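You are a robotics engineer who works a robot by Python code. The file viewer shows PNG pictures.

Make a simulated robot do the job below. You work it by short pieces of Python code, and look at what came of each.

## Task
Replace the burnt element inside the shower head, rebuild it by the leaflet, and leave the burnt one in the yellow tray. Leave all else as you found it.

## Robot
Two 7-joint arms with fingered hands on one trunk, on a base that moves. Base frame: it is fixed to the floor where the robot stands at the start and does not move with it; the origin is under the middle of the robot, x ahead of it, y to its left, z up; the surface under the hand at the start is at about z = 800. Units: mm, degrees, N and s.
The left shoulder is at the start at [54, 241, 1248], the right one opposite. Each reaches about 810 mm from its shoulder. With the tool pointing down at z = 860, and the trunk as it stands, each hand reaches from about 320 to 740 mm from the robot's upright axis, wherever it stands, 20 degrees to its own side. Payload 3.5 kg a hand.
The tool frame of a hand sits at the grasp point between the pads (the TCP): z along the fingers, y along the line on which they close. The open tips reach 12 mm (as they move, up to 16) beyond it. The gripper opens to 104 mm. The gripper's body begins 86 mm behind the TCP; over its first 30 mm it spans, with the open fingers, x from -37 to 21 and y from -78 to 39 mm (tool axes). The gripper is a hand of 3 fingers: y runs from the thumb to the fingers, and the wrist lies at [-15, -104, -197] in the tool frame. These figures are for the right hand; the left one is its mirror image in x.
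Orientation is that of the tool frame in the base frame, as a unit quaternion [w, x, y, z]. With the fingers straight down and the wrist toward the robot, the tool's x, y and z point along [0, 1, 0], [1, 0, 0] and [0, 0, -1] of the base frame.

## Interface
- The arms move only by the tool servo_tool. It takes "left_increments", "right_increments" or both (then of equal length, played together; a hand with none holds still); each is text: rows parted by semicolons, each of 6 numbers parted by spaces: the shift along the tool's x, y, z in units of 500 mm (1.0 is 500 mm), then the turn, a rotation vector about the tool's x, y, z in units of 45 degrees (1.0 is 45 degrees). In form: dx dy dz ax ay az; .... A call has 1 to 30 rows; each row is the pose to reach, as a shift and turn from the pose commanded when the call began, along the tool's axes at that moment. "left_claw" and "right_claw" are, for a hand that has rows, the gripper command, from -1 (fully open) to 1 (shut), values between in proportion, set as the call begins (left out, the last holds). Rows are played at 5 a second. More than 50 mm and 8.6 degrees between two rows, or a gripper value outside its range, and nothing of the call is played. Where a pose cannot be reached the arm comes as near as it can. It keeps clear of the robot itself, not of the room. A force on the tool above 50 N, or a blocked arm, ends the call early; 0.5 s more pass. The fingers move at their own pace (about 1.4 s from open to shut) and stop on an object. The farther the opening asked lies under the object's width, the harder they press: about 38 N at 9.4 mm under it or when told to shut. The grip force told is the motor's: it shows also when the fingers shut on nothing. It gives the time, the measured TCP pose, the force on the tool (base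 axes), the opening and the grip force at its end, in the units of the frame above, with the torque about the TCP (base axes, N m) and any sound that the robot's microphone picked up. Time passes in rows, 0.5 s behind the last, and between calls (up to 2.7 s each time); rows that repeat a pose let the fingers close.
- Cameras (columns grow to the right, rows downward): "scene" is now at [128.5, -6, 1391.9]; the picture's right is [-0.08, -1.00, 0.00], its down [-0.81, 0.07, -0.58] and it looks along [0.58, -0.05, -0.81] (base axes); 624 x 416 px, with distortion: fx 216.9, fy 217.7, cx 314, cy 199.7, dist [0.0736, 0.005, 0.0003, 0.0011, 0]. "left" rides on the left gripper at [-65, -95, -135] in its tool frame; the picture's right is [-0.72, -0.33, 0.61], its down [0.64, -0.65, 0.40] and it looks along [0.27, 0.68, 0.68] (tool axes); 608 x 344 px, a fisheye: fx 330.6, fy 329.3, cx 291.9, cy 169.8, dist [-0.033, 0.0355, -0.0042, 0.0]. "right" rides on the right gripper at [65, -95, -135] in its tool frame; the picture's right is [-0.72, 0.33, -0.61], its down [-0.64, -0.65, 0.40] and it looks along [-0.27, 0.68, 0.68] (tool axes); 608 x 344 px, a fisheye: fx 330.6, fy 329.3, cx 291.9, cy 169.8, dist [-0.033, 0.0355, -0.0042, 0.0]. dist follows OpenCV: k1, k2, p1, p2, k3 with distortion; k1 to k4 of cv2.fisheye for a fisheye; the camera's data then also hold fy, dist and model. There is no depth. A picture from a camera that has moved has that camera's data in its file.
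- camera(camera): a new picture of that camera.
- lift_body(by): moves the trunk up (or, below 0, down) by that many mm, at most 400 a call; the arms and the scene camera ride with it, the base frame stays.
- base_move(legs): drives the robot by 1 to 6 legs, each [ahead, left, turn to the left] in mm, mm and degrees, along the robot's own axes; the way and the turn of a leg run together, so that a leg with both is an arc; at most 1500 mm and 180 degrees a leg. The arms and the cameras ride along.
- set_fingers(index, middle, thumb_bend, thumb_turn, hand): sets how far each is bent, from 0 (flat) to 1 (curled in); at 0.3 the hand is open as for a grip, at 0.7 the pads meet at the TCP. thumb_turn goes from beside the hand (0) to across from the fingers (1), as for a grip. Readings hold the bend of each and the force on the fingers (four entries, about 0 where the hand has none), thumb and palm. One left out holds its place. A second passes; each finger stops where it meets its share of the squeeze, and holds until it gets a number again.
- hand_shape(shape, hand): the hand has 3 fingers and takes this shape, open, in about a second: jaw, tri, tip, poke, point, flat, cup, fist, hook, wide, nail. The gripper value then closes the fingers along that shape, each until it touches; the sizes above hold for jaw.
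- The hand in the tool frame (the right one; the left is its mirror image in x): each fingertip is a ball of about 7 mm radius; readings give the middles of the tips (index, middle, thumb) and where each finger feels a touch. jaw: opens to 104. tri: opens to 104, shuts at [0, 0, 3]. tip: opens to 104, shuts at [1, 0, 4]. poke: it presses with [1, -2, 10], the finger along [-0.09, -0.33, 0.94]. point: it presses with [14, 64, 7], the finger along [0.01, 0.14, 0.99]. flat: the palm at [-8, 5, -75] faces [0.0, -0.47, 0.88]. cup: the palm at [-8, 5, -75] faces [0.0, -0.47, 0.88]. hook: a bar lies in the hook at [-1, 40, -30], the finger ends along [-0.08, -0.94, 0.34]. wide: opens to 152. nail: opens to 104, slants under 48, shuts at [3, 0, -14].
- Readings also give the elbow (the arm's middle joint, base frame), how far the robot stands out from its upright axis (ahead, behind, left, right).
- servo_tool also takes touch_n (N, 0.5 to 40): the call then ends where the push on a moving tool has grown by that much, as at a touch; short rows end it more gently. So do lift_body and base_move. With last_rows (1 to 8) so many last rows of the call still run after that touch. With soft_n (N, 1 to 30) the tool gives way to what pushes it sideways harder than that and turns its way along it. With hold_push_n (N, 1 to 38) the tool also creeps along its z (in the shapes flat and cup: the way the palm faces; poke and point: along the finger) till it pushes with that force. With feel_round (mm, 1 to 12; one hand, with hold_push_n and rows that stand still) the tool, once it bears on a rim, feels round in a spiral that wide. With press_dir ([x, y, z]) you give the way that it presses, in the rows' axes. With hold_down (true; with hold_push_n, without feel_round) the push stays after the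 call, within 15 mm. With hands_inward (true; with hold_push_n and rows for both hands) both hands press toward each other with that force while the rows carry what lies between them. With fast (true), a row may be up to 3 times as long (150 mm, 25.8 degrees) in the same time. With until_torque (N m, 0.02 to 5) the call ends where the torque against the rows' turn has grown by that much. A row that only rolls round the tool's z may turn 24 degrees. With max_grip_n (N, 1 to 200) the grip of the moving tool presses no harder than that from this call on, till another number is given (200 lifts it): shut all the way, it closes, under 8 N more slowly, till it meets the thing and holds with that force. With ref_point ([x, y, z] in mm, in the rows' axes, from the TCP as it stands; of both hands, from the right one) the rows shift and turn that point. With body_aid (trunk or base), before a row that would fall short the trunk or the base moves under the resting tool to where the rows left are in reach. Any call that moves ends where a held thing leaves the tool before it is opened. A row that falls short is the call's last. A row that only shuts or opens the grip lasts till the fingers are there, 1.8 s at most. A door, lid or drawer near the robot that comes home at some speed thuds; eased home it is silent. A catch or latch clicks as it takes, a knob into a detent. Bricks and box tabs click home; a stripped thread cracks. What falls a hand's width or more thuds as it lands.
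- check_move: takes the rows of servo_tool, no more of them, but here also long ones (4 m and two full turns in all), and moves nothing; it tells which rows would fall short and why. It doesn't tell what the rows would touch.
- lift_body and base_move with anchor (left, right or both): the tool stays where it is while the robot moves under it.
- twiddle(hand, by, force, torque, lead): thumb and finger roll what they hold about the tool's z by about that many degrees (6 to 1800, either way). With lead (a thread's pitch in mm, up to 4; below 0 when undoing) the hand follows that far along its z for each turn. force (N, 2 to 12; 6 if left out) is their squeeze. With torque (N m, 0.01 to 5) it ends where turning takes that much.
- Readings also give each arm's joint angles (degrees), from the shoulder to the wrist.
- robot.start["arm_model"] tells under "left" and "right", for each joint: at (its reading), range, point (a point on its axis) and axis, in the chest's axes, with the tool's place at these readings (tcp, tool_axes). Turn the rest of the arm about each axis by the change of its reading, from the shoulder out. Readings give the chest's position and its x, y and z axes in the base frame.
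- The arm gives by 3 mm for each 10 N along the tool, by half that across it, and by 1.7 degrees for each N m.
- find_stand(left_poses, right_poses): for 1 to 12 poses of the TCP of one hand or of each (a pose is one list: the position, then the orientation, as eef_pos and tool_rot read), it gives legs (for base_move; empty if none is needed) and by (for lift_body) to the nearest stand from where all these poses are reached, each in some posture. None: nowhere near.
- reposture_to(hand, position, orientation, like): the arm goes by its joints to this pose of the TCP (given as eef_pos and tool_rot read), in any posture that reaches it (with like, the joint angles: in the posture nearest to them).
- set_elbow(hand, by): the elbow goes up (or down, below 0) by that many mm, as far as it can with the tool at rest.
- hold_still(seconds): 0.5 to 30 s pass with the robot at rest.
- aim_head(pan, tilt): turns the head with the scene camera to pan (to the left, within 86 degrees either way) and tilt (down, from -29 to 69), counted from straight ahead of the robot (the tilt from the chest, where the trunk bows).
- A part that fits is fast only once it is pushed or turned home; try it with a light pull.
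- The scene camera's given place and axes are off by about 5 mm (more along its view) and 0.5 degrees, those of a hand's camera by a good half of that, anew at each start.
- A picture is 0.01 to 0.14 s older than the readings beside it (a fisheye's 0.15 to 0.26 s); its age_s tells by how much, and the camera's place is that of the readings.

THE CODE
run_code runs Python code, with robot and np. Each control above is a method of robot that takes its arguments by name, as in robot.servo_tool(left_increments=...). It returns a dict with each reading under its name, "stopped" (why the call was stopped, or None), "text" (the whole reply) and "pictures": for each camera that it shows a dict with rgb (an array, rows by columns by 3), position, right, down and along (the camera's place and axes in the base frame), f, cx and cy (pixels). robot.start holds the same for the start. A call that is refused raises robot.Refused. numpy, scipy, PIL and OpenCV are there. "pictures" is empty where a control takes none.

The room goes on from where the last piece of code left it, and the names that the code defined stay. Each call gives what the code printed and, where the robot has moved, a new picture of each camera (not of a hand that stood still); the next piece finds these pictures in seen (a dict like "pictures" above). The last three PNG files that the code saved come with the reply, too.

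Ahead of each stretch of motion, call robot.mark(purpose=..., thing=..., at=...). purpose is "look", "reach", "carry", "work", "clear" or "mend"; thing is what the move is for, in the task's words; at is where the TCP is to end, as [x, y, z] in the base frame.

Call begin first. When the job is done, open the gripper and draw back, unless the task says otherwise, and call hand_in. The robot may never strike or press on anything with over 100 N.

Request:
begin()

```text
The code runs in /workdir/runs/start0.
clock: 0.0
left_eef_pos: [401.9, 166.7, 979.0]
left_tool_rot: [0.0, 0.707, 0.707, 0.0]
left_contact_force: [0.9, 0.0, -0.5]
left_ft_torque: [-0.02, -0.03, 0.01]
left_gripper_width: 104.0
left_grip_force: 0.1
left_shape: jaw
left_bend: [0.3, 0.3, 0.3, 0.97]
left_finger forces: [0.0, 0.0, 0.0, 0.0, 0.1, 0.0]
left_fingertips: [[-6.6, 58.2, 3.6], [10.5, 58.9, 3.5], [-0.4, -58.8, 2.3]]
left_joint angles: [17.2, 5.8, -17.5, 138.5, -2.5, -112.7, 17.3]
left_elbow: [142.6, 264.0, 960.0]
right_eef_pos: [452.6, -134.7, 1026.1]
right_tool_rot: [0.0, 0.707, 0.707, 0.0]
right_contact_force: [-0.4, 0.4, 0.2]
right_ft_torque: [-0.01, 0.01, -0.02]
right_gripper_width: 103.6
right_grip_force: 0.1
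right_shape: jaw
right_bend: [0.3, 0.3, 0.3, 0.97]
right_finger forces: [0.1, 0.1, 0.0, 0.1, 0.0, 0.0]
right_fingertips: [[6.5, 58.0, 2.9], [-11.5, 59.6, 4.7], [-0.1, -58.6, 2.1]]
right_joint angles: [42.3, 19.4, -34.3, 127.4, 17.5, -115.1, 43.5]
right_elbow: [247.2, -325.2, 1032.2]
trunk travel left (down, up): [-344.0, 410.0]
robot x, y, heading: [-0.6, 3.2, 0.1]
stands out: [529.0, 240.0, 323.0, 394.0]
chest position: [34.2, 0.0, 1249.4]
chest axes: [[0.9955, 0.0, -0.0949], [0.0, 1.0, 0.0], [0.0949, 0.0, 0.9955]]
head pan, tilt: [-4.6, 54.5]
at 0 s; pictures: scene, right, left
```

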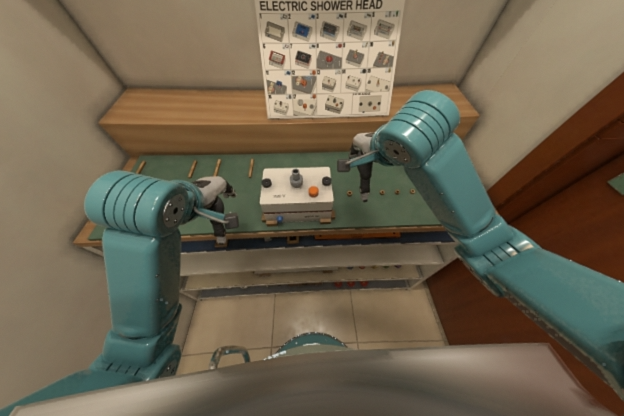

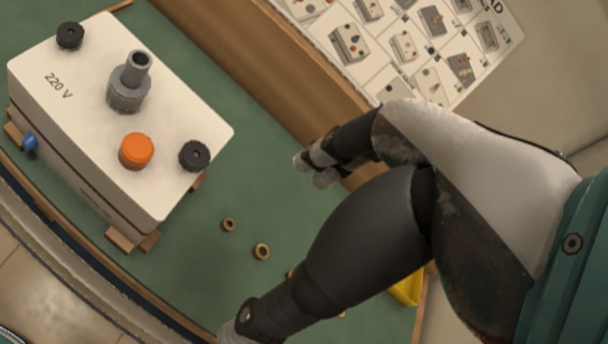

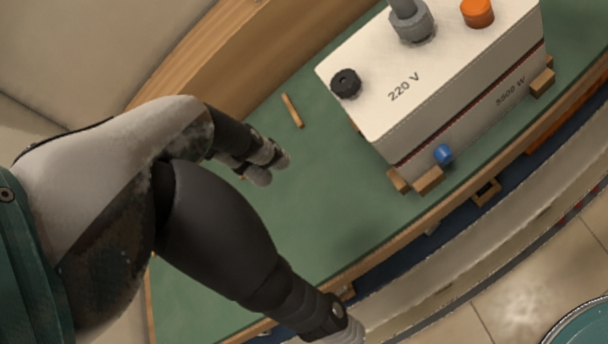

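```python
import numpy as np, cv2
from PIL import Image
print(robot.start.keys())
for k,v in robot.start['pictures'].items():
    print(k,{a:(b if a!='rgb' else b.shape) for a,b in v.items()})
print(robot.start['arm_model'])
def crop(p,box,s,name):
    im=Image.fromarray(p['rgb']).crop(box)
    im=im.resize((int(im.width*s),int(im.height*s)),Image.LANCZOS); im.save(name)
P=robot.start['pictures']
crop(P['scene'],(240,0,420,130),7,'a.png')
crop(P['scene'],(70,130,480,300),3.5,'b.png')
crop(P['right'],(260,0,540,130),5,'c.png')
print([m for m in dir(robot) if not m.startswith('_')])
```

```text
dict_keys(['stopped', 'text', 'clock', 'left_eef_pos', 'left_tool_rot', 'left_contact_force', 'left_ft_torque', 'left_gripper_width', 'left_grip_force', 'left_shape', 'left_bend', 'left_finger forces', 'left_fingertips', 'left_joint angles', 'left_elbow', 'right_eef_pos', 'right_tool_rot', 'right_contact_force', 'right_ft_torque', 'right_gripper_width', 'right_grip_force', 'right_shape', 'right_bend', 'right_finger forces', 'right_fingertips', 'right_joint angles', 'right_elbow', 'trunk travel left (down, up)', 'robot x, y, heading', 'stands out', 'chest position', 'chest axes', 'head pan, tilt', 'pictures', 'arm_model'])
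scene {'position': array([ 128.5,   -6. , 1391.9]), 'right': array([-0.0799, -0.9968,  0.    ]), 'down': array([-0.8113,  0.065 , -0.5811]), 'along': array([ 0.5792, -0.0464, -0.8139]), 'f': 216.9, 'cx': 314.0, 'cy': 199.7, 'fy': 217.7, 'dist': array([0.0736, 0.005 , 0.0003, 0.0011, 0.    ]), 'model': 'radial', 'age_s': 0.043, 'rgb': (416, 624, 3)}
right {'position': array([ 356.9,  -69.7, 1160.6]), 'right': array([ 0.3278, -0.7187,  0.6131]), 'down': array([-0.653 , -0.6415, -0.4027]), 'along': array([ 0.6828, -0.2683, -0.6796]), 'f': 330.6, 'cx': 291.9, 'cy': 169.8, 'fy': 329.3, 'dist': array([-0.033 ,  0.0355, -0.0042,  0.    ]), 'model': 'fisheye', 'age_s': 0.179, 'rgb': (344, 608, 3)}
left {'position': array([ 306.9,  101.6, 1115.5]), 'right': array([-0.3285, -0.7183, -0.6133]), 'down': array([-0.6514,  0.6425, -0.4036]), 'along': array([ 0.6839,  0.2669, -0.679 ]), 'f': 330.6, 'cx': 291.9, 'cy': 169.8, 'fy': 329.3, 'dist': array([-0.033 ,  0.0355, -0.0042,  0.    ]), 'model': 'fisheye', 'age_s': 0.208, 'rgb': (344, 608, 3)}
{'left': {'at': [17.18, 5.81, -17.5, 138.53, -2.54, -112.72, 17.28], 'range': [[-66.0, 170.0], [-23.0, 147.0], [-147.0, 147.0], [2.0, 144.0], [-164.0, 164.0], [-115.0, 115.0], [-172.0, 172.0]], 'point': [[20.0, 173.5, 0.0], [20.0, 240.5, 0.0], [46.6, 249.7, -86.0], [135.1, 262.5, -279.4], [195.1, 233.5, -213.7], [268.8, 181.7, -47.2], [305.9, 181.7, -87.8]], 'axis': [[0.0, -1.0, 0.0], [0.9554, 0.0, 0.2954], [-0.2939, -0.1012, 0.9505], [-0.2587, -0.9488, -0.1811], [-0.3892, 0.274, -0.8795], [-0.2192, -0.9549, -0.2004], [-0.6749, 0.0001, 0.7379]], 'slides': [False, False, False, False, False, False, False], 'tcp': [391.5, 166.6, -233.7], 'tool_axes': [[0.0001, 1.0, 0.0], [0.9955, -0.0001, 0.0949], [0.0949, 0.0, -0.9955]]}, 'right': {'at': [42.3, 19.35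, -34.34, 127.42, 17.51, -115.06, 43.52], 'range': [[-66.0, 170.0], [-23.0, 147.0], [-147.0, 147.0], [2.0, 144.0], [-164.0, 164.0], [-115.0, 115.0], [-172.0, 172.0]], 'point': [[20.0, -173.5, 0.0], [20.0, -240.5, 0.0], [77.5, -270.5, -63.1], [232.7, -325.2, -198.5], [277.8, -267.8, -139.8], [315.4, -149.7, 3.3], [352.5, -149.7, -37.3]], 'axis': [[0.0, -1.0, 0.0], [-0.7396, 0.0, -0.6731], [0.635, -0.3313, -0.6978], [0.2331, -0.779, 0.5821], [0.199, 0.6241, 0.7556], [0.5087, -0.7248, 0.4647], [0.6745, 0.0001, -0.7383]], 'slides': [False, False, False, False, False, False, False], 'tcp': [438.0, -134.6, -183.2], 'tool_axes': [[-0.0005, 1.0, -0.0003], [0.9955, 0.0005, 0.0944], [0.0944, -0.0002, -0.9955]]}}
['Refused', 'start']
at 0 s; pictures: a.png, b.png, c.png
```

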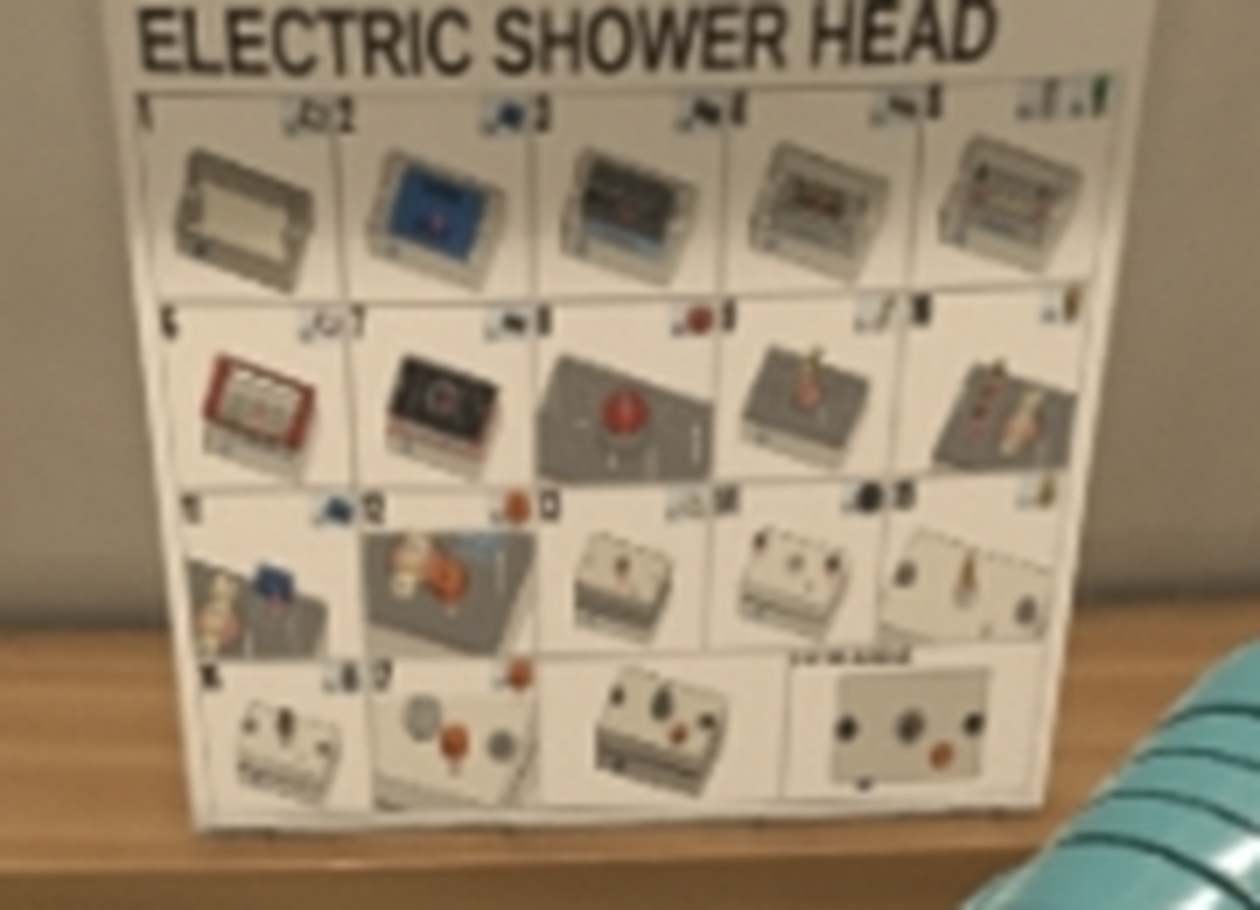

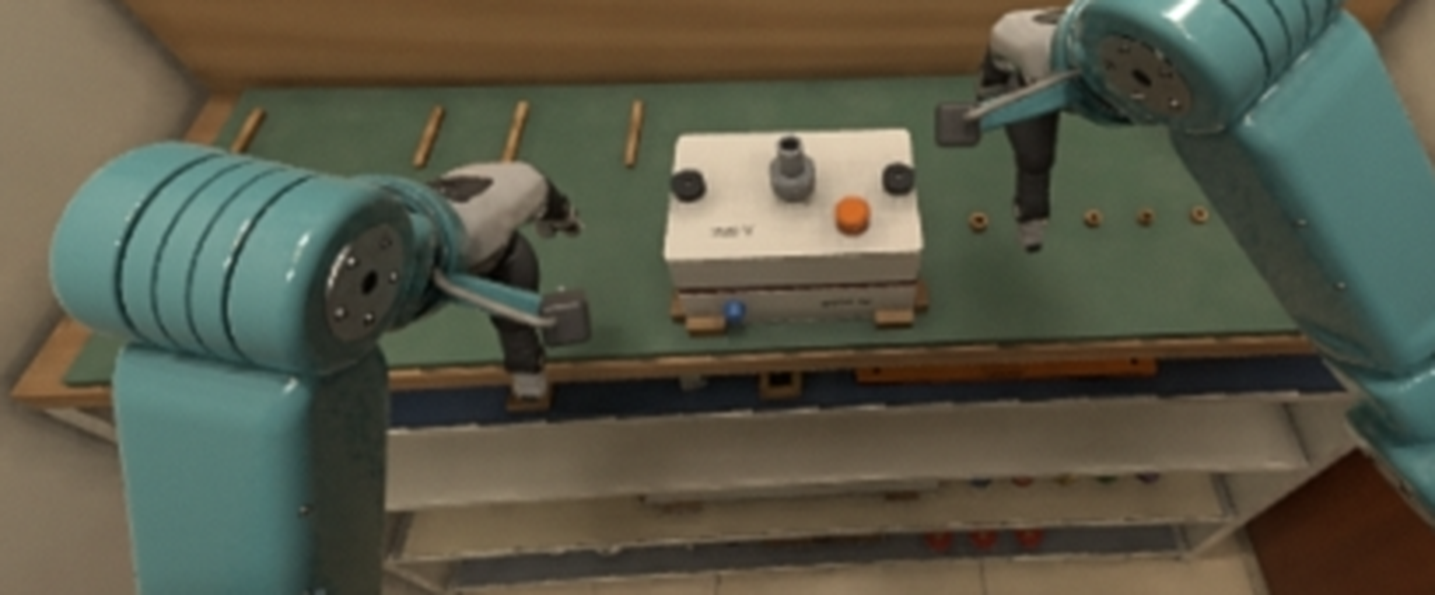

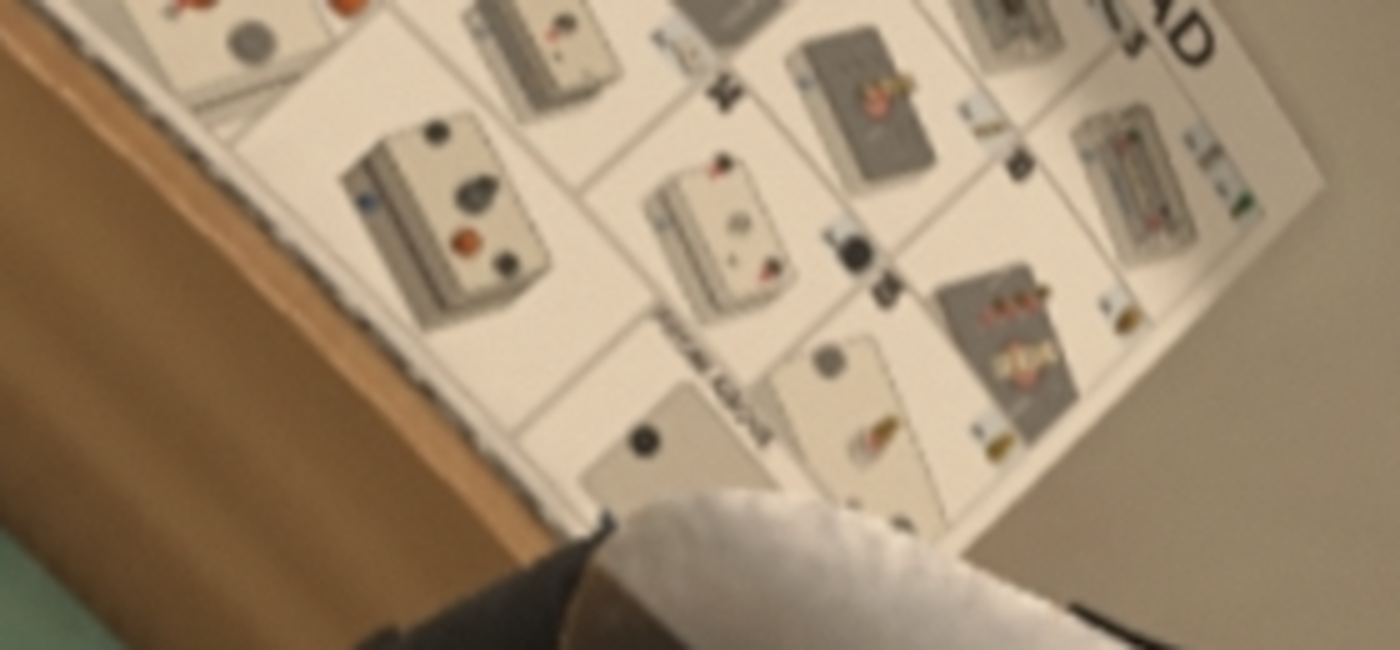

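```python
import numpy as np, cv2, pickle
from PIL import Image, ImageDraw
from scipy.spatial.transform import Rotation as Rot
np.set_printoptions(precision=1,suppress=True,linewidth=160)
def camR(p):
    M=np.array([p['right'],p['down'],p['along']],float)
    u,_,vt=np.linalg.svd(M); return u@vt
def proj(p,X):
    X=np.asarray(X,float); sh=X.shape[:-1]; X=X.reshape(-1,3)
    c=(X-p['position'])@camR(p).T
    d=p['dist']
    if p['model']=='fisheye':
        r=np.hypot(c[:,0],c[:,1])+1e-12; th=np.arctan2(r,c[:,2])
        td=th*(1+d[0]*th**2+d[1]*th**4+d[2]*th**6+d[3]*th**8)
        x=c[:,0]/r*td; y=c[:,1]/r*td
    else:
        z=np.maximum(c[:,2],1e-3); a=c[:,0]/z; b=c[:,1]/z; r2=a*a+b*b
        k=1+d[0]*r2+d[1]*r2**2+d[4]*r2**3
        x=a*k+2*d[2]*a*b+d[3]*(r2+2*a*a); y=b*k+d[2]*(r2+2*b*b)+2*d[3]*a*b
    return np.stack([x*p['f']+p['cx'],y*p['fy']+p['cy']],-1).reshape(sh+(2,))
def ray(p,uv):
    x=(uv[0]-p['cx'])/p['f']; y=(uv[1]-p['cy'])/p['fy']; d=p['dist']
    if p['model']=='fisheye':
        td=np.hypot(x,y)+1e-12; th=td
        for _ in range(30): th=td/(1+d[0]*th**2+d[1]*th**4+d[2]*th**6+d[3]*th**8)
        c=np.array([x/td*np.sin(th),y/td*np.sin(th),np.cos(th)])
    else:
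        a,b=x,y
        for _ in range(100):
            r2=a*a+b*b; k=1+d[0]*r2+d[1]*r2**2+d[4]*r2**3
            a=(x-(2*d[2]*a*b+d[3]*(r2+2*a*a)))/k; b=(y-(d[2]*(r2+2*b*b)+2*d[3]*a*b))/k
        c=np.array([a,b,1]); c/=np.linalg.norm(c)
    return camR(p).T@c
def onz(p,uv,z):
    r=ray(p,uv); return p['position']+r*(z-p['position'][2])/r[2]
def onx(p,uv,x):
    r=ray(p,uv); return p['position']+r*(x-p['position'][0])/r[0]
def tri(*obs):
    A=np.zeros((3,3)); b=np.zeros(3)
    for p,uv in obs:
        r=ray(p,uv); M=np.eye(3)-np.outer(r,r); A+=M; b+=M@p['position']
    X=np.linalg.solve(A,b)
    return X,np.array([np.linalg.norm(np.cross(X-p['position'],ray(p,uv))) for p,uv in obs])
def shot(cam,n=4):
    ps=[robot.camera(camera=cam)['pictures'][cam] for _ in range(n)]
    p=dict(ps[-1]); p['rgb']=np.mean([q['rgb'].astype(float) for q in ps],0).round().astype(np.uint8); return p
def crop(p,box,s,name,ticks=True,step=None):
    im=Image.fromarray(p['rgb']).crop(box)
    im=im.resize((int(im.width*s),int(im.height*s)),Image.BICUBIC)
    if ticks:
        dr=ImageDraw.Draw(im); step=step or (10 if s>=5 else 20 if s>=2.5 else 50)
        for u in range(-(-box[0]//step)*step,box[2],step):
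            x=(u-box[0]+.5)*s; dr.line([x,0,x,8],fill='yellow'); dr.text((x+2,8),str(u),fill='yellow')
        for v in range(-(-box[1]//step)*step,box[3],step):
            y=(v-box[1]+.5)*s; dr.line([0,y,8,y],fill='yellow'); dr.text((10,y-5),str(v),fill='yellow')
    im.save(name)
def topview(p,z,xr,yr,s,name=None,grid=20,gain=1.0):
    xs=xr[1]-(np.arange(int((xr[1]-xr[0])*s))+.5)/s; ys=yr[1]-(np.arange(int((yr[1]-yr[0])*s))+.5)/s
    Y,X=np.meshgrid(ys,xs); uv=proj(p,np.stack([X,Y,np.full_like(X,z)],-1)).astype(np.float32)
    a=cv2.remap(p['rgb'],uv[...,0],uv[...,1],cv2.INTER_CUBIC)
    if gain!=1: a=np.clip(a*float(gain),0,255).astype(np.uint8)
    im=Image.fromarray(a)
    if grid:
        dr=ImageDraw.Draw(im,'RGBA')
        for x in range(int(-(-xr[0]//grid)*grid),int(xr[1])+1,grid):
            v=(xr[1]-x)*s; dr.line([0,v,im.width,v],fill=(0,255,255,60)); dr.text((2,v-11),str(x),fill='yellow')
        for y in range(int(-(-yr[0]//grid)*grid),int(yr[1])+1,grid):
            u=(yr[1]-y)*s; dr.line([u,0,u,im.height],fill=(0,255,255,60)); dr.text((u+2,2),str(y),fill='yellow')
    if name: im.save(name)
    return im
def vview(p,target,fov,size,name=None,up=(0,0,1),gain=1.0):
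    a=np.asarray(target,float)-p['position']; a/=np.linalg.norm(a)
    r=np.cross(a,up); r/=np.linalg.norm(r); d=np.cross(a,r)
    w,h=size; f=w/2/np.tan(np.radians(fov/2))
    U,V=np.meshgrid(np.arange(w)-w/2,np.arange(h)-h/2)
    D=a+U[...,None]/f*r+V[...,None]/f*d
    uv=proj(p,p['position']+D*300).astype(np.float32)
    b=cv2.remap(p['rgb'],uv[...,0],uv[...,1],cv2.INTER_CUBIC)
    if gain!=1: b=np.clip(b*float(gain),0,255).astype(np.uint8)
    im=Image.fromarray(b)
    if name: im.save(name)
    return im
S0=shot('scene');L0=shot('left');R0=shot('right')
for n,a,b,c in [('blackL',(266.5,182),(345,81),(70,34)),('blackR',(327,180),None,(194,155)),('orange',(313.5,190),(477,6),(136,148)),('blue',(280,219),(443,153),(29,141))]:
    o=[(S0,a)]+([(L0,b)] if b else [])+[(R0,c)]
    print(n,tri(*o))
print(tri((S0,(349.5,193)),(R0,(229,224))))
topview(S0,800,(300,800),(-600,600),1.2,'a.png',50)
robot.mark(purpose='look',thing='leaflet',at=[452.6,-134.7,1026.1])
r=robot.aim_head(pan=-6,tilt=25)
S1=shot('scene')
crop(S1,(0,0,624,416),2.2,'b.png')
```

```text
blackL (array([530. ,  93. , 929.5]), array([2.1, 1.8, 1.1]))
blackR (array([530. , -75.1, 920.4]), array([0.3, 0.3]))
orange (array([489. , -34.2, 932.5]), array([1.5, 0.9, 0.8]))
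blue (array([460.7,  66.9, 844.8]), array([2.9, 2.8, 0.1]))
(array([ 565.9, -164.5,  803.7]), array([2.4, 2.4]))
at 1 s; pictures: scene, a.png, b.png
```

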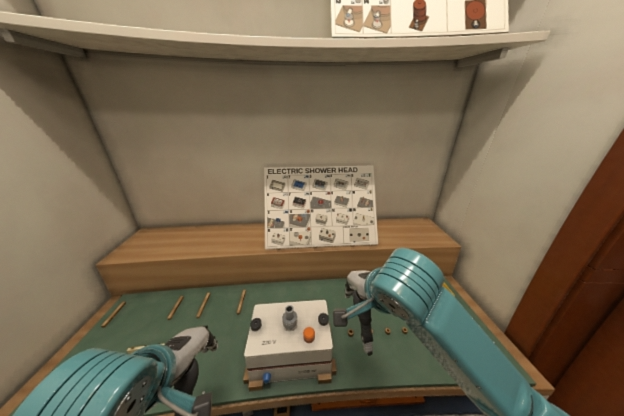

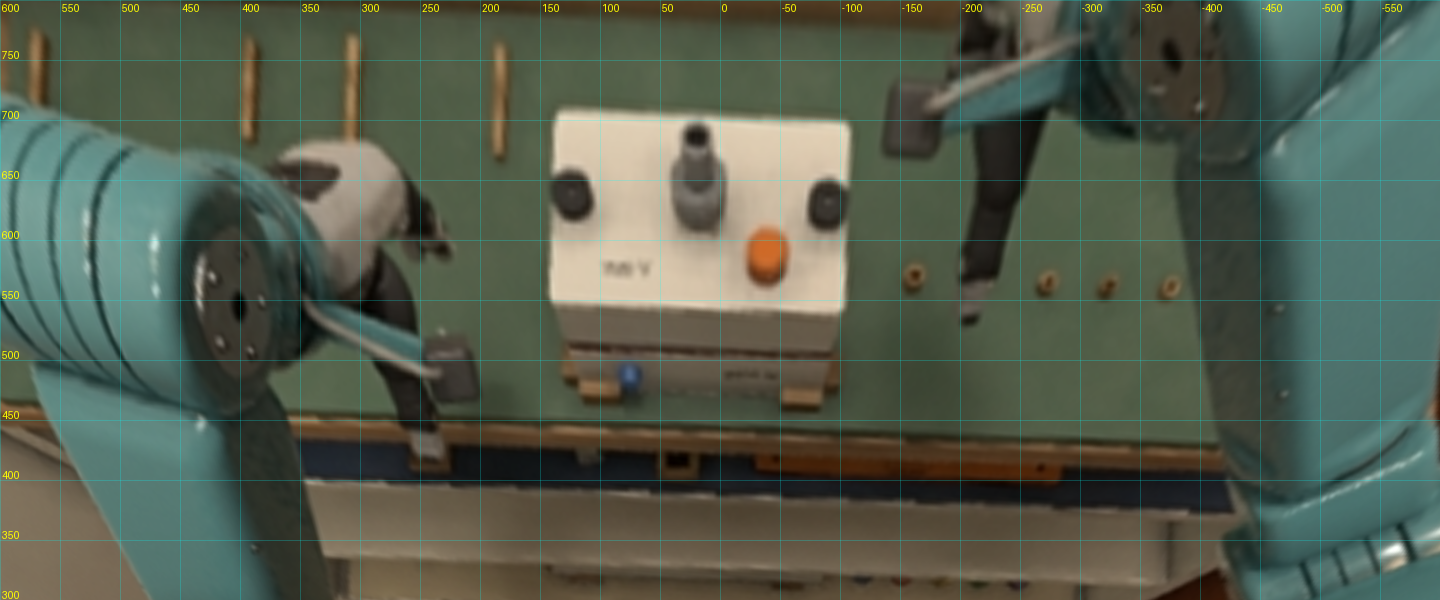

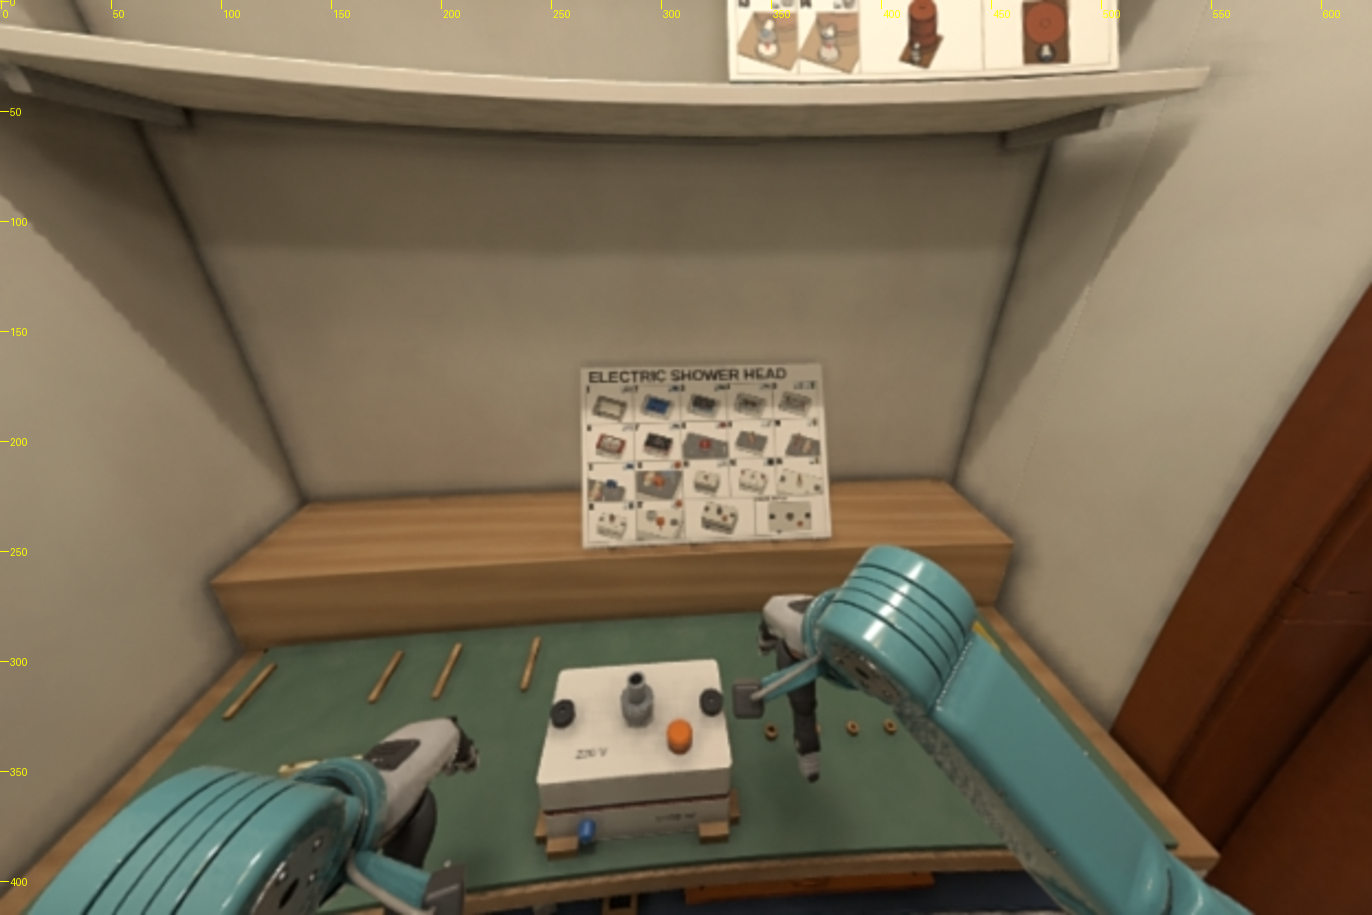

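```python
print(S1['position'],S0['position'])
print('BR',tri((S0,(389,115)),(R0,(403,128))))
print('TR',tri((S1,(373,165)),(R0,(525,36))))
for n,uv in [('BL',(267.5,118.5)),('BR',(389,115))]:
    print(n,[onz(S0,uv,z) for z in (880,900,920)])
crop(S1,(90,280,260,400),7,'a.png')
crop(L0,(0,0,608,344),2.4,'b.png')
crop(R0,(0,0,608,344),2.4,'c.png')
```

```text
[ 148.8  -10.  1436.4] [ 128.5   -6.  1391.9]
BR (array([ 739.5, -277.1,  978.7]), array([17., 17.]))
TR (array([ 919. , -316.2, 1205. ]), array([2.4, 2.4]))
BL [array([892.2, 114.2, 880. ]), array([862.4, 109.5, 900. ]), array([832.6, 104.8, 920. ])]
BR [array([ 873.3, -359.4,  880. ]), array([ 844.2, -345.6,  900. ]), array([ 815.1, -331.8,  920. ])]
at 1 s; pictures: a.png, b.png, c.png
```

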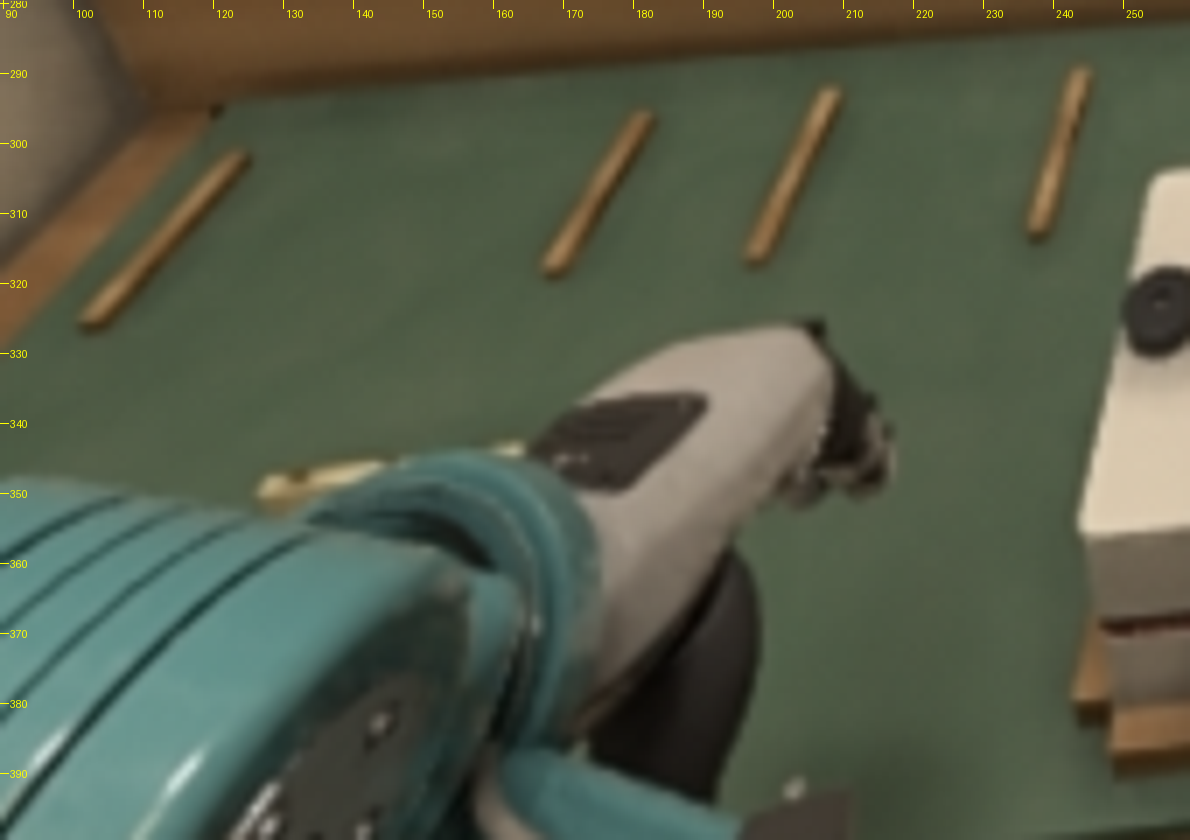

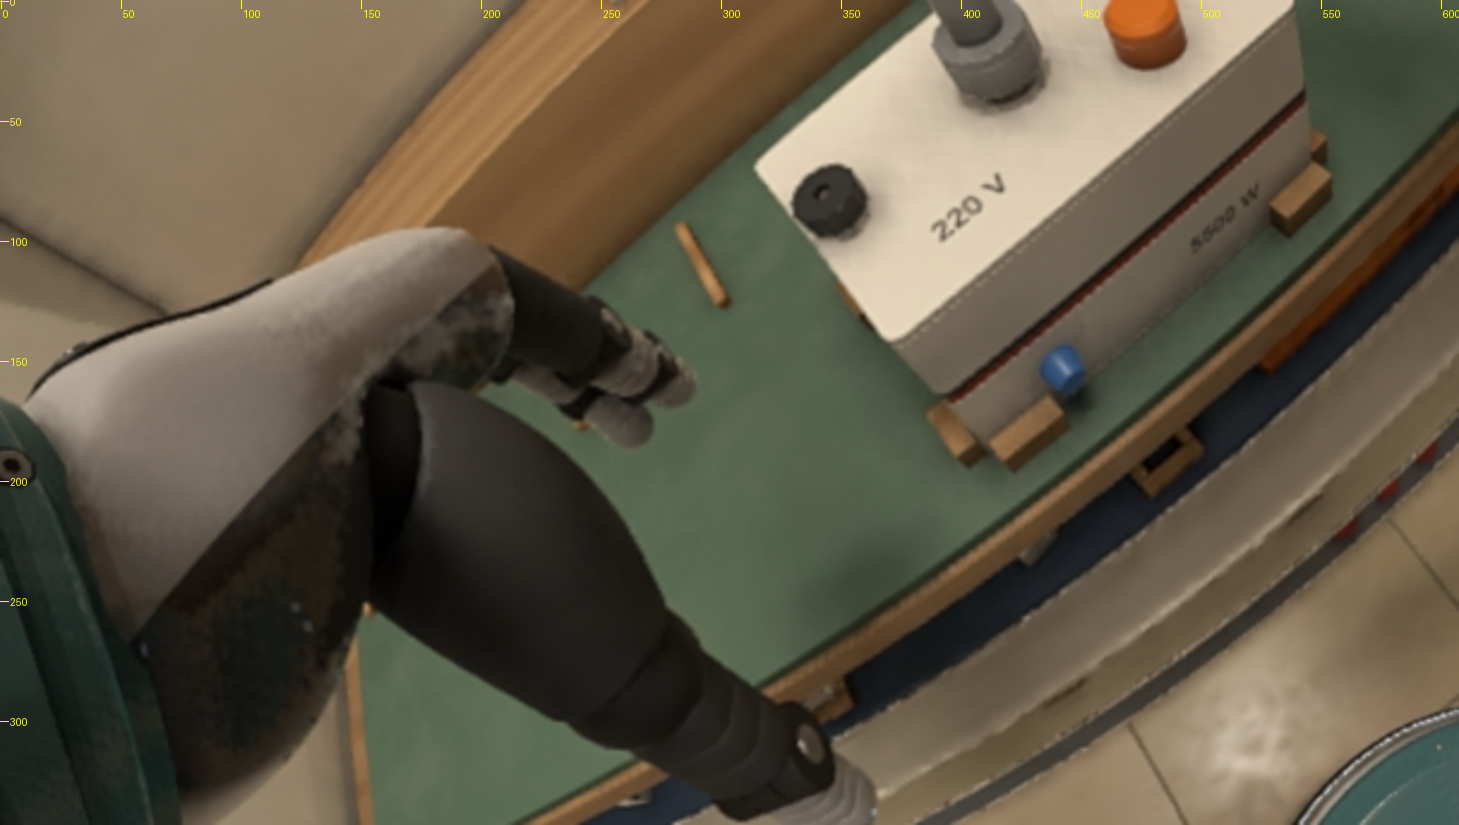

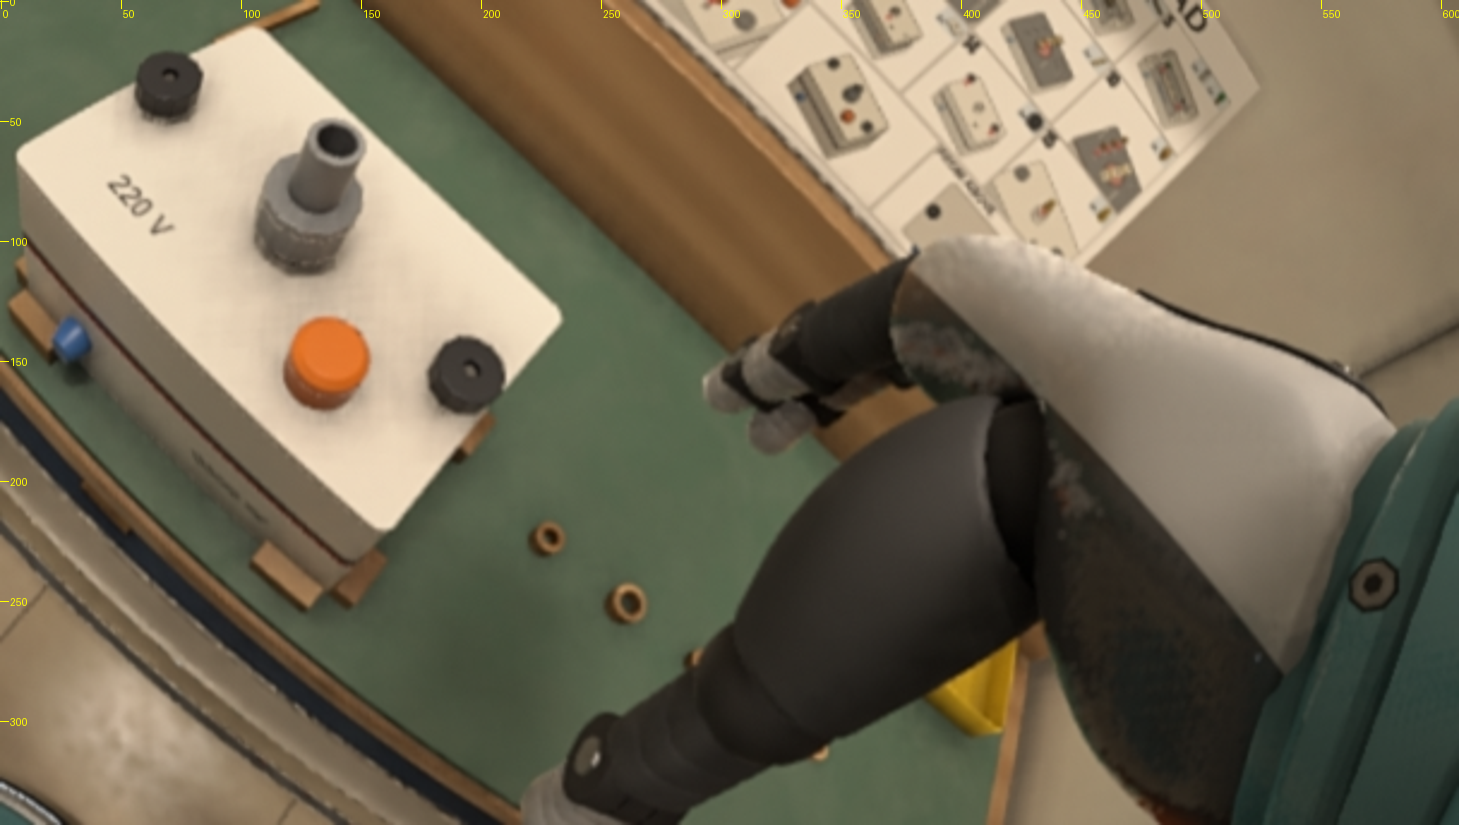

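```python
from scipy.spatial.transform import Slerp
RD=np.array([[0,1,0],[1,0,0],[0,0,-1]],float).T
def ori(yaw=0,pitch=0,roll=0):
    return Rot.from_euler('ZYX',[yaw,-pitch,roll],degrees=True).as_matrix()@RD
def q2R(q): return Rot.from_quat([q[1],q[2],q[3],q[0]]).as_matrix()
def R2q(R): q=Rot.from_matrix(R).as_quat(); return [float(q[3]),float(q[0]),float(q[1]),float(q[2])]
def ypr(R):
    e=Rot.from_matrix(R@RD.T).as_euler('ZYX',degrees=True); return np.array([e[0],-e[1],e[2]])
ST=dict(robot.start); ST.update({k:v for k,v in r.items() if k!='pictures'})
def upd(r):
    ST.update({k:v for k,v in r.items() if k!='pictures'}); return r
def pose(h): return np.array(ST[h+'_eef_pos'],float),q2R(ST[h+'_tool_rot'])
def show(h,r=None):
    p,R=pose(h)
    print(h,'p',p,'ypr',ypr(R),'F',ST[h+'_contact_force'],'T',list(ST[h+'_ft_torque']),'w',ST[h+'_gripper_width'],'g',ST[h+'_grip_force'],'| t',ST['clock'],'stop:',ST['stopped'])
def path(h,wps,step=40,astep=7,n=None,blend=25,start=None):
    # poses along the waypoints, corners rounded, eased at both ends
    p0,R0_=start or pose(h); Ps=[p0]; Rs=[R0_]
    for w in wps:
        if isinstance(w,tuple) and len(w)==2: Ps.append(np.array(w[0],float)); Rs.append(w[1])
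        else: Ps.append(np.array(w,float)); Rs.append(Rs[-1])
    L=[0]
    for i in range(1,len(Ps)):
        a=np.degrees(Rot.from_matrix(Rs[i-1].T@Rs[i]).magnitude())
        L.append(L[-1]+max(np.linalg.norm(Ps[i]-Ps[i-1])/step,a/astep,1e-3))
    T=L[-1]; ramp=min(1.5,T/2)
    N=n or max(1,int(np.ceil(T+ramp*0.7)))
    tt=np.linspace(0,N,400); v=np.minimum(1,np.minimum(0.3+tt/2,0.3+(N-tt)/2)); s=np.concatenate([[0],np.cumsum((v[1:]+v[:-1])/2)]); s=s/s[-1]*T
    ss=np.clip(np.interp(np.arange(1,N+1),tt,s),0,T)
    sl=Slerp(L,Rot.from_matrix(np.array(Rs))); Ps=np.array(Ps)
    return [(np.array([np.interp(x,L,Ps[:,k]) for k in range(3)]),sl(x).as_matrix()) for x in ss]
def rows(h,poses,start=None):
    p0,R0_=start or pose(h); out=[]
    for p,R in poses:
        d=R0_.T@(p-p0)/500; a=np.degrees(Rot.from_matrix(R0_.T@R).as_rotvec())/45
        out.append(' '.join('%.5f'%x for x in list(d)+list(a)))
    return '; '.join(out)
def chk(h,wps,**k):
    r=robot.check_move(**{h+'_increments':rows(h,path(h,wps,**k))}); print(h,r['text'][:600])
def extra(r):
    known=('clock','left_','right_','trunk travel','robot x','stands out','chest','head pan','at ')
    t=[l for l in r['text'].split('\n') if l.strip() and not l.startswith(known)]
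    if t: print('   >>',' / '.join(t))
def go(h,wps,claw=None,step=40,astep=7,n=None,hold=0,quiet=False,**k):
    ps=path(h,wps,step,astep,n); ps+= [ps[-1]]*hold
    while ps:
        a={h+'_increments':rows(h,ps[:30])}
        if claw is not None: a[h+'_claw']=claw
        r=upd(robot.servo_tool(**a,**k)); ps=ps[30:]
        if not quiet: show(h)
        extra(r)
        if r['stopped']: break
    return r
def go2(lw,rw,lclaw=None,rclaw=None,step=40,astep=7,**k):
    n=max(len(path('left',lw,step,astep)),len(path('right',rw,step,astep)))
    a={'left_increments':rows('left',path('left',lw,step,astep,n)),'right_increments':rows('right',path('right',rw,step,astep,n))}
    if lclaw is not None: a['left_claw']=lclaw
    if rclaw is not None: a['right_claw']=rclaw
    r=upd(robot.servo_tool(**a,**k)); show('left'); show('right'); extra(r); return r
CAMT={}
for h,p in (('left',L0),('right',R0)):
    t,R=np.array(robot.start[h+'_eef_pos']),q2R(robot.start[h+'_tool_rot'])
    CAMT[h]=dict(p,position=R.T@(p['position']-t),right=R.T@p['right'],down=R.T@p['down'],along=R.T@p['along'])
def camat(h,t,R):
    c=CAMT[h]; return dict(c,position=np.array(t)+R@c['position'],right=R@c['right'],down=R@c['down'],along=R@c['along'])
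LF=np.array([[830,105,918],[830,-335,918],[919,-325,1205],[919,115,1205]],float)
def lf(u,v): return LF[0]+(LF[1]-LF[0])*u+(LF[3]-LF[0])*v
def preview(h,t,R,polys):
    c=camat(h,t,R); im=Image.fromarray(c['rgb']//2); dr=ImageDraw.Draw(im)
    for poly in polys:
        dr.line([tuple(x) for x in proj(c,np.array(poly))],fill='yellow')
    return im
grid=[[lf(u,v) for v in np.linspace(0,.88,8)] for u in np.linspace(0,1,6)]+[[lf(u,v) for u in np.linspace(0,1,8)] for v in np.linspace(0,.88,5)]
c=[((720,-130,1075),ori(10,40)),((735,-270,1075),ori(0,42)),((720,-150,1075),ori(0,35)),((720,-100,1075),ori(0,45))]
W=Image.new('RGB',(1216,688))
for i,(t,R) in enumerate(c): W.paste(preview('right',t,R,grid),(608*(i%2),344*(i//2))); chk('right',[(t,R)])
W.save('a.png')
print(onz(S1,(128,350),815),onz(S1,(164,344),815))
```

```text
right every row is in reach
right fingertips at the last pose, as now bent (base frame): [[765.0, -116.0, 1110.0], [769.0, -132.0, 1109.0], [677.0, -137.0, 1035.0]]
right every row is in reach
right fingertips at the last pose, as now bent (base frame): [[780.0, -264.0, 1111.0], [782.0, -281.0, 1111.0], [693.0, -270.0, 1034.0]]
right every row is in reach
right fingertips at the last pose, as now bent (base frame): [[769.0, -144.0, 1105.0], [771.0, -161.0, 1105.0], [673.0, -150.0, 1039.0]]
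right every row is in reach
right fingertips at the last pose, as now bent (base frame): [[763.0, -94.0, 1114.0], [765.0, -111.0, 1114.0], [680.0, -100.0, 1032.0]]
[591.2 438.6 815. ] [591.7 355.1 815. ]
at 1 s; pictures: scene, a.png
```

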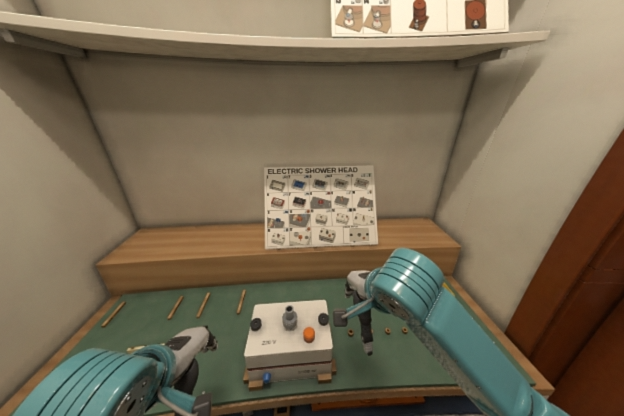

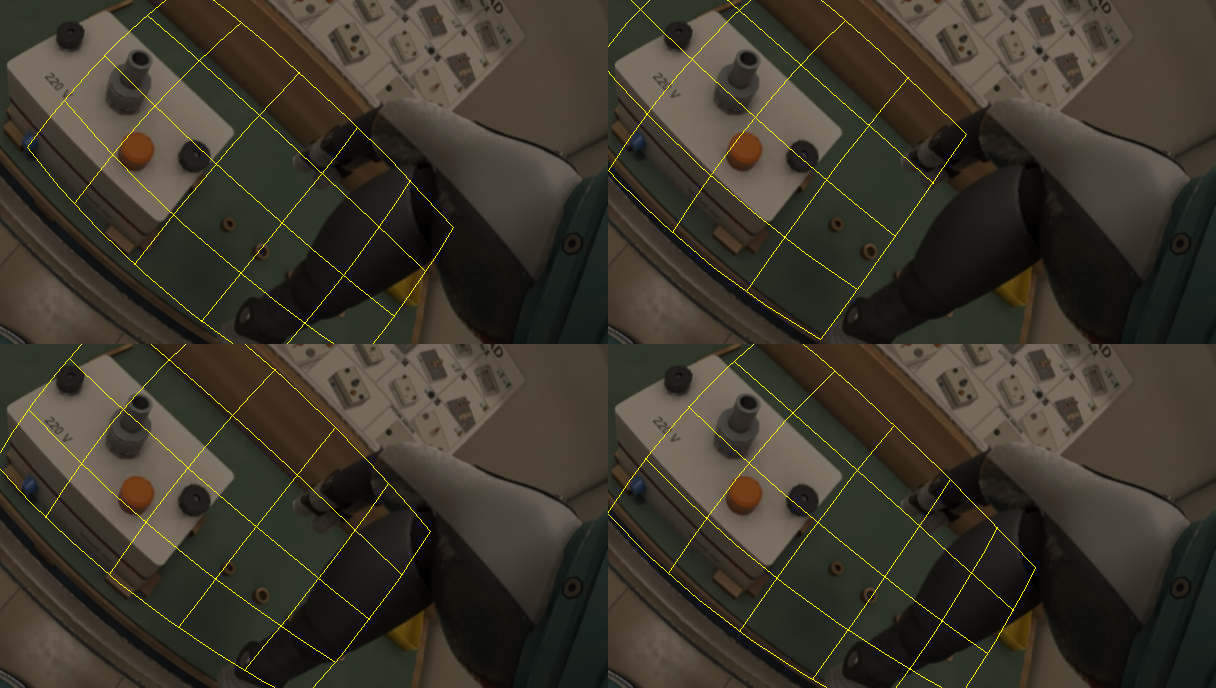

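```python
robot.mark(purpose='look',thing='leaflet and the new element',at=[735,-125,1085])
r=go2([((480,440,990),ori(0,0))],[((735,-125,1085),ori(10,42))])
R1=shot('right',6);L1=shot('left');S2=shot('scene')
def leaf(p,u0,u1,v0,v1,s,name):
    us=np.linspace(u0,u1,int((u1-u0)*440*s)); vs=np.linspace(v1,v0,int((v1-v0)*300*s))
    U,V=np.meshgrid(us,vs); X=LF[0]+(LF[1]-LF[0])*U[...,None]+(LF[3]-LF[0])*V[...,None]
    uv=proj(p,X).astype(np.float32); a=cv2.remap(p['rgb'],uv[...,0],uv[...,1],cv2.INTER_LANCZOS4)
    a=np.clip(a*1.15,0,255).astype(np.uint8)
    Image.fromarray(a).save(name)
leaf(R1,-.05,.7,.42,1.0,4.6,'a.png'); leaf(R1,-.05,.7,-.05,.53,4.6,'b.png')
crop(L1,(250,0,608,344),3,'c.png')
```

```text
left p [480.5 440.7 990.4] ypr [ 0.   0.1 -0.1] F [-0.3, 0.4, 0.3] T [-0.04, 0.02, -0.03] w 104.0 g 0.1 | t 3.6 stop: None
right p [ 735.1 -124.7 1083.6] ypr [10.3 41.8 -0.2] F [-0.5, -0.4, -0.4] T [0.02, 0.01, -0.02] w 103.8 g 0.0 | t 3.6 stop: None
   >> left joints allow a turn about the tool's z of: [160.0, -210.0] / right joints allow a turn about the tool's z of: [110.0, -30.0]
at 4 s; pictures: scene, right, left, a.png, b.png, c.png
```

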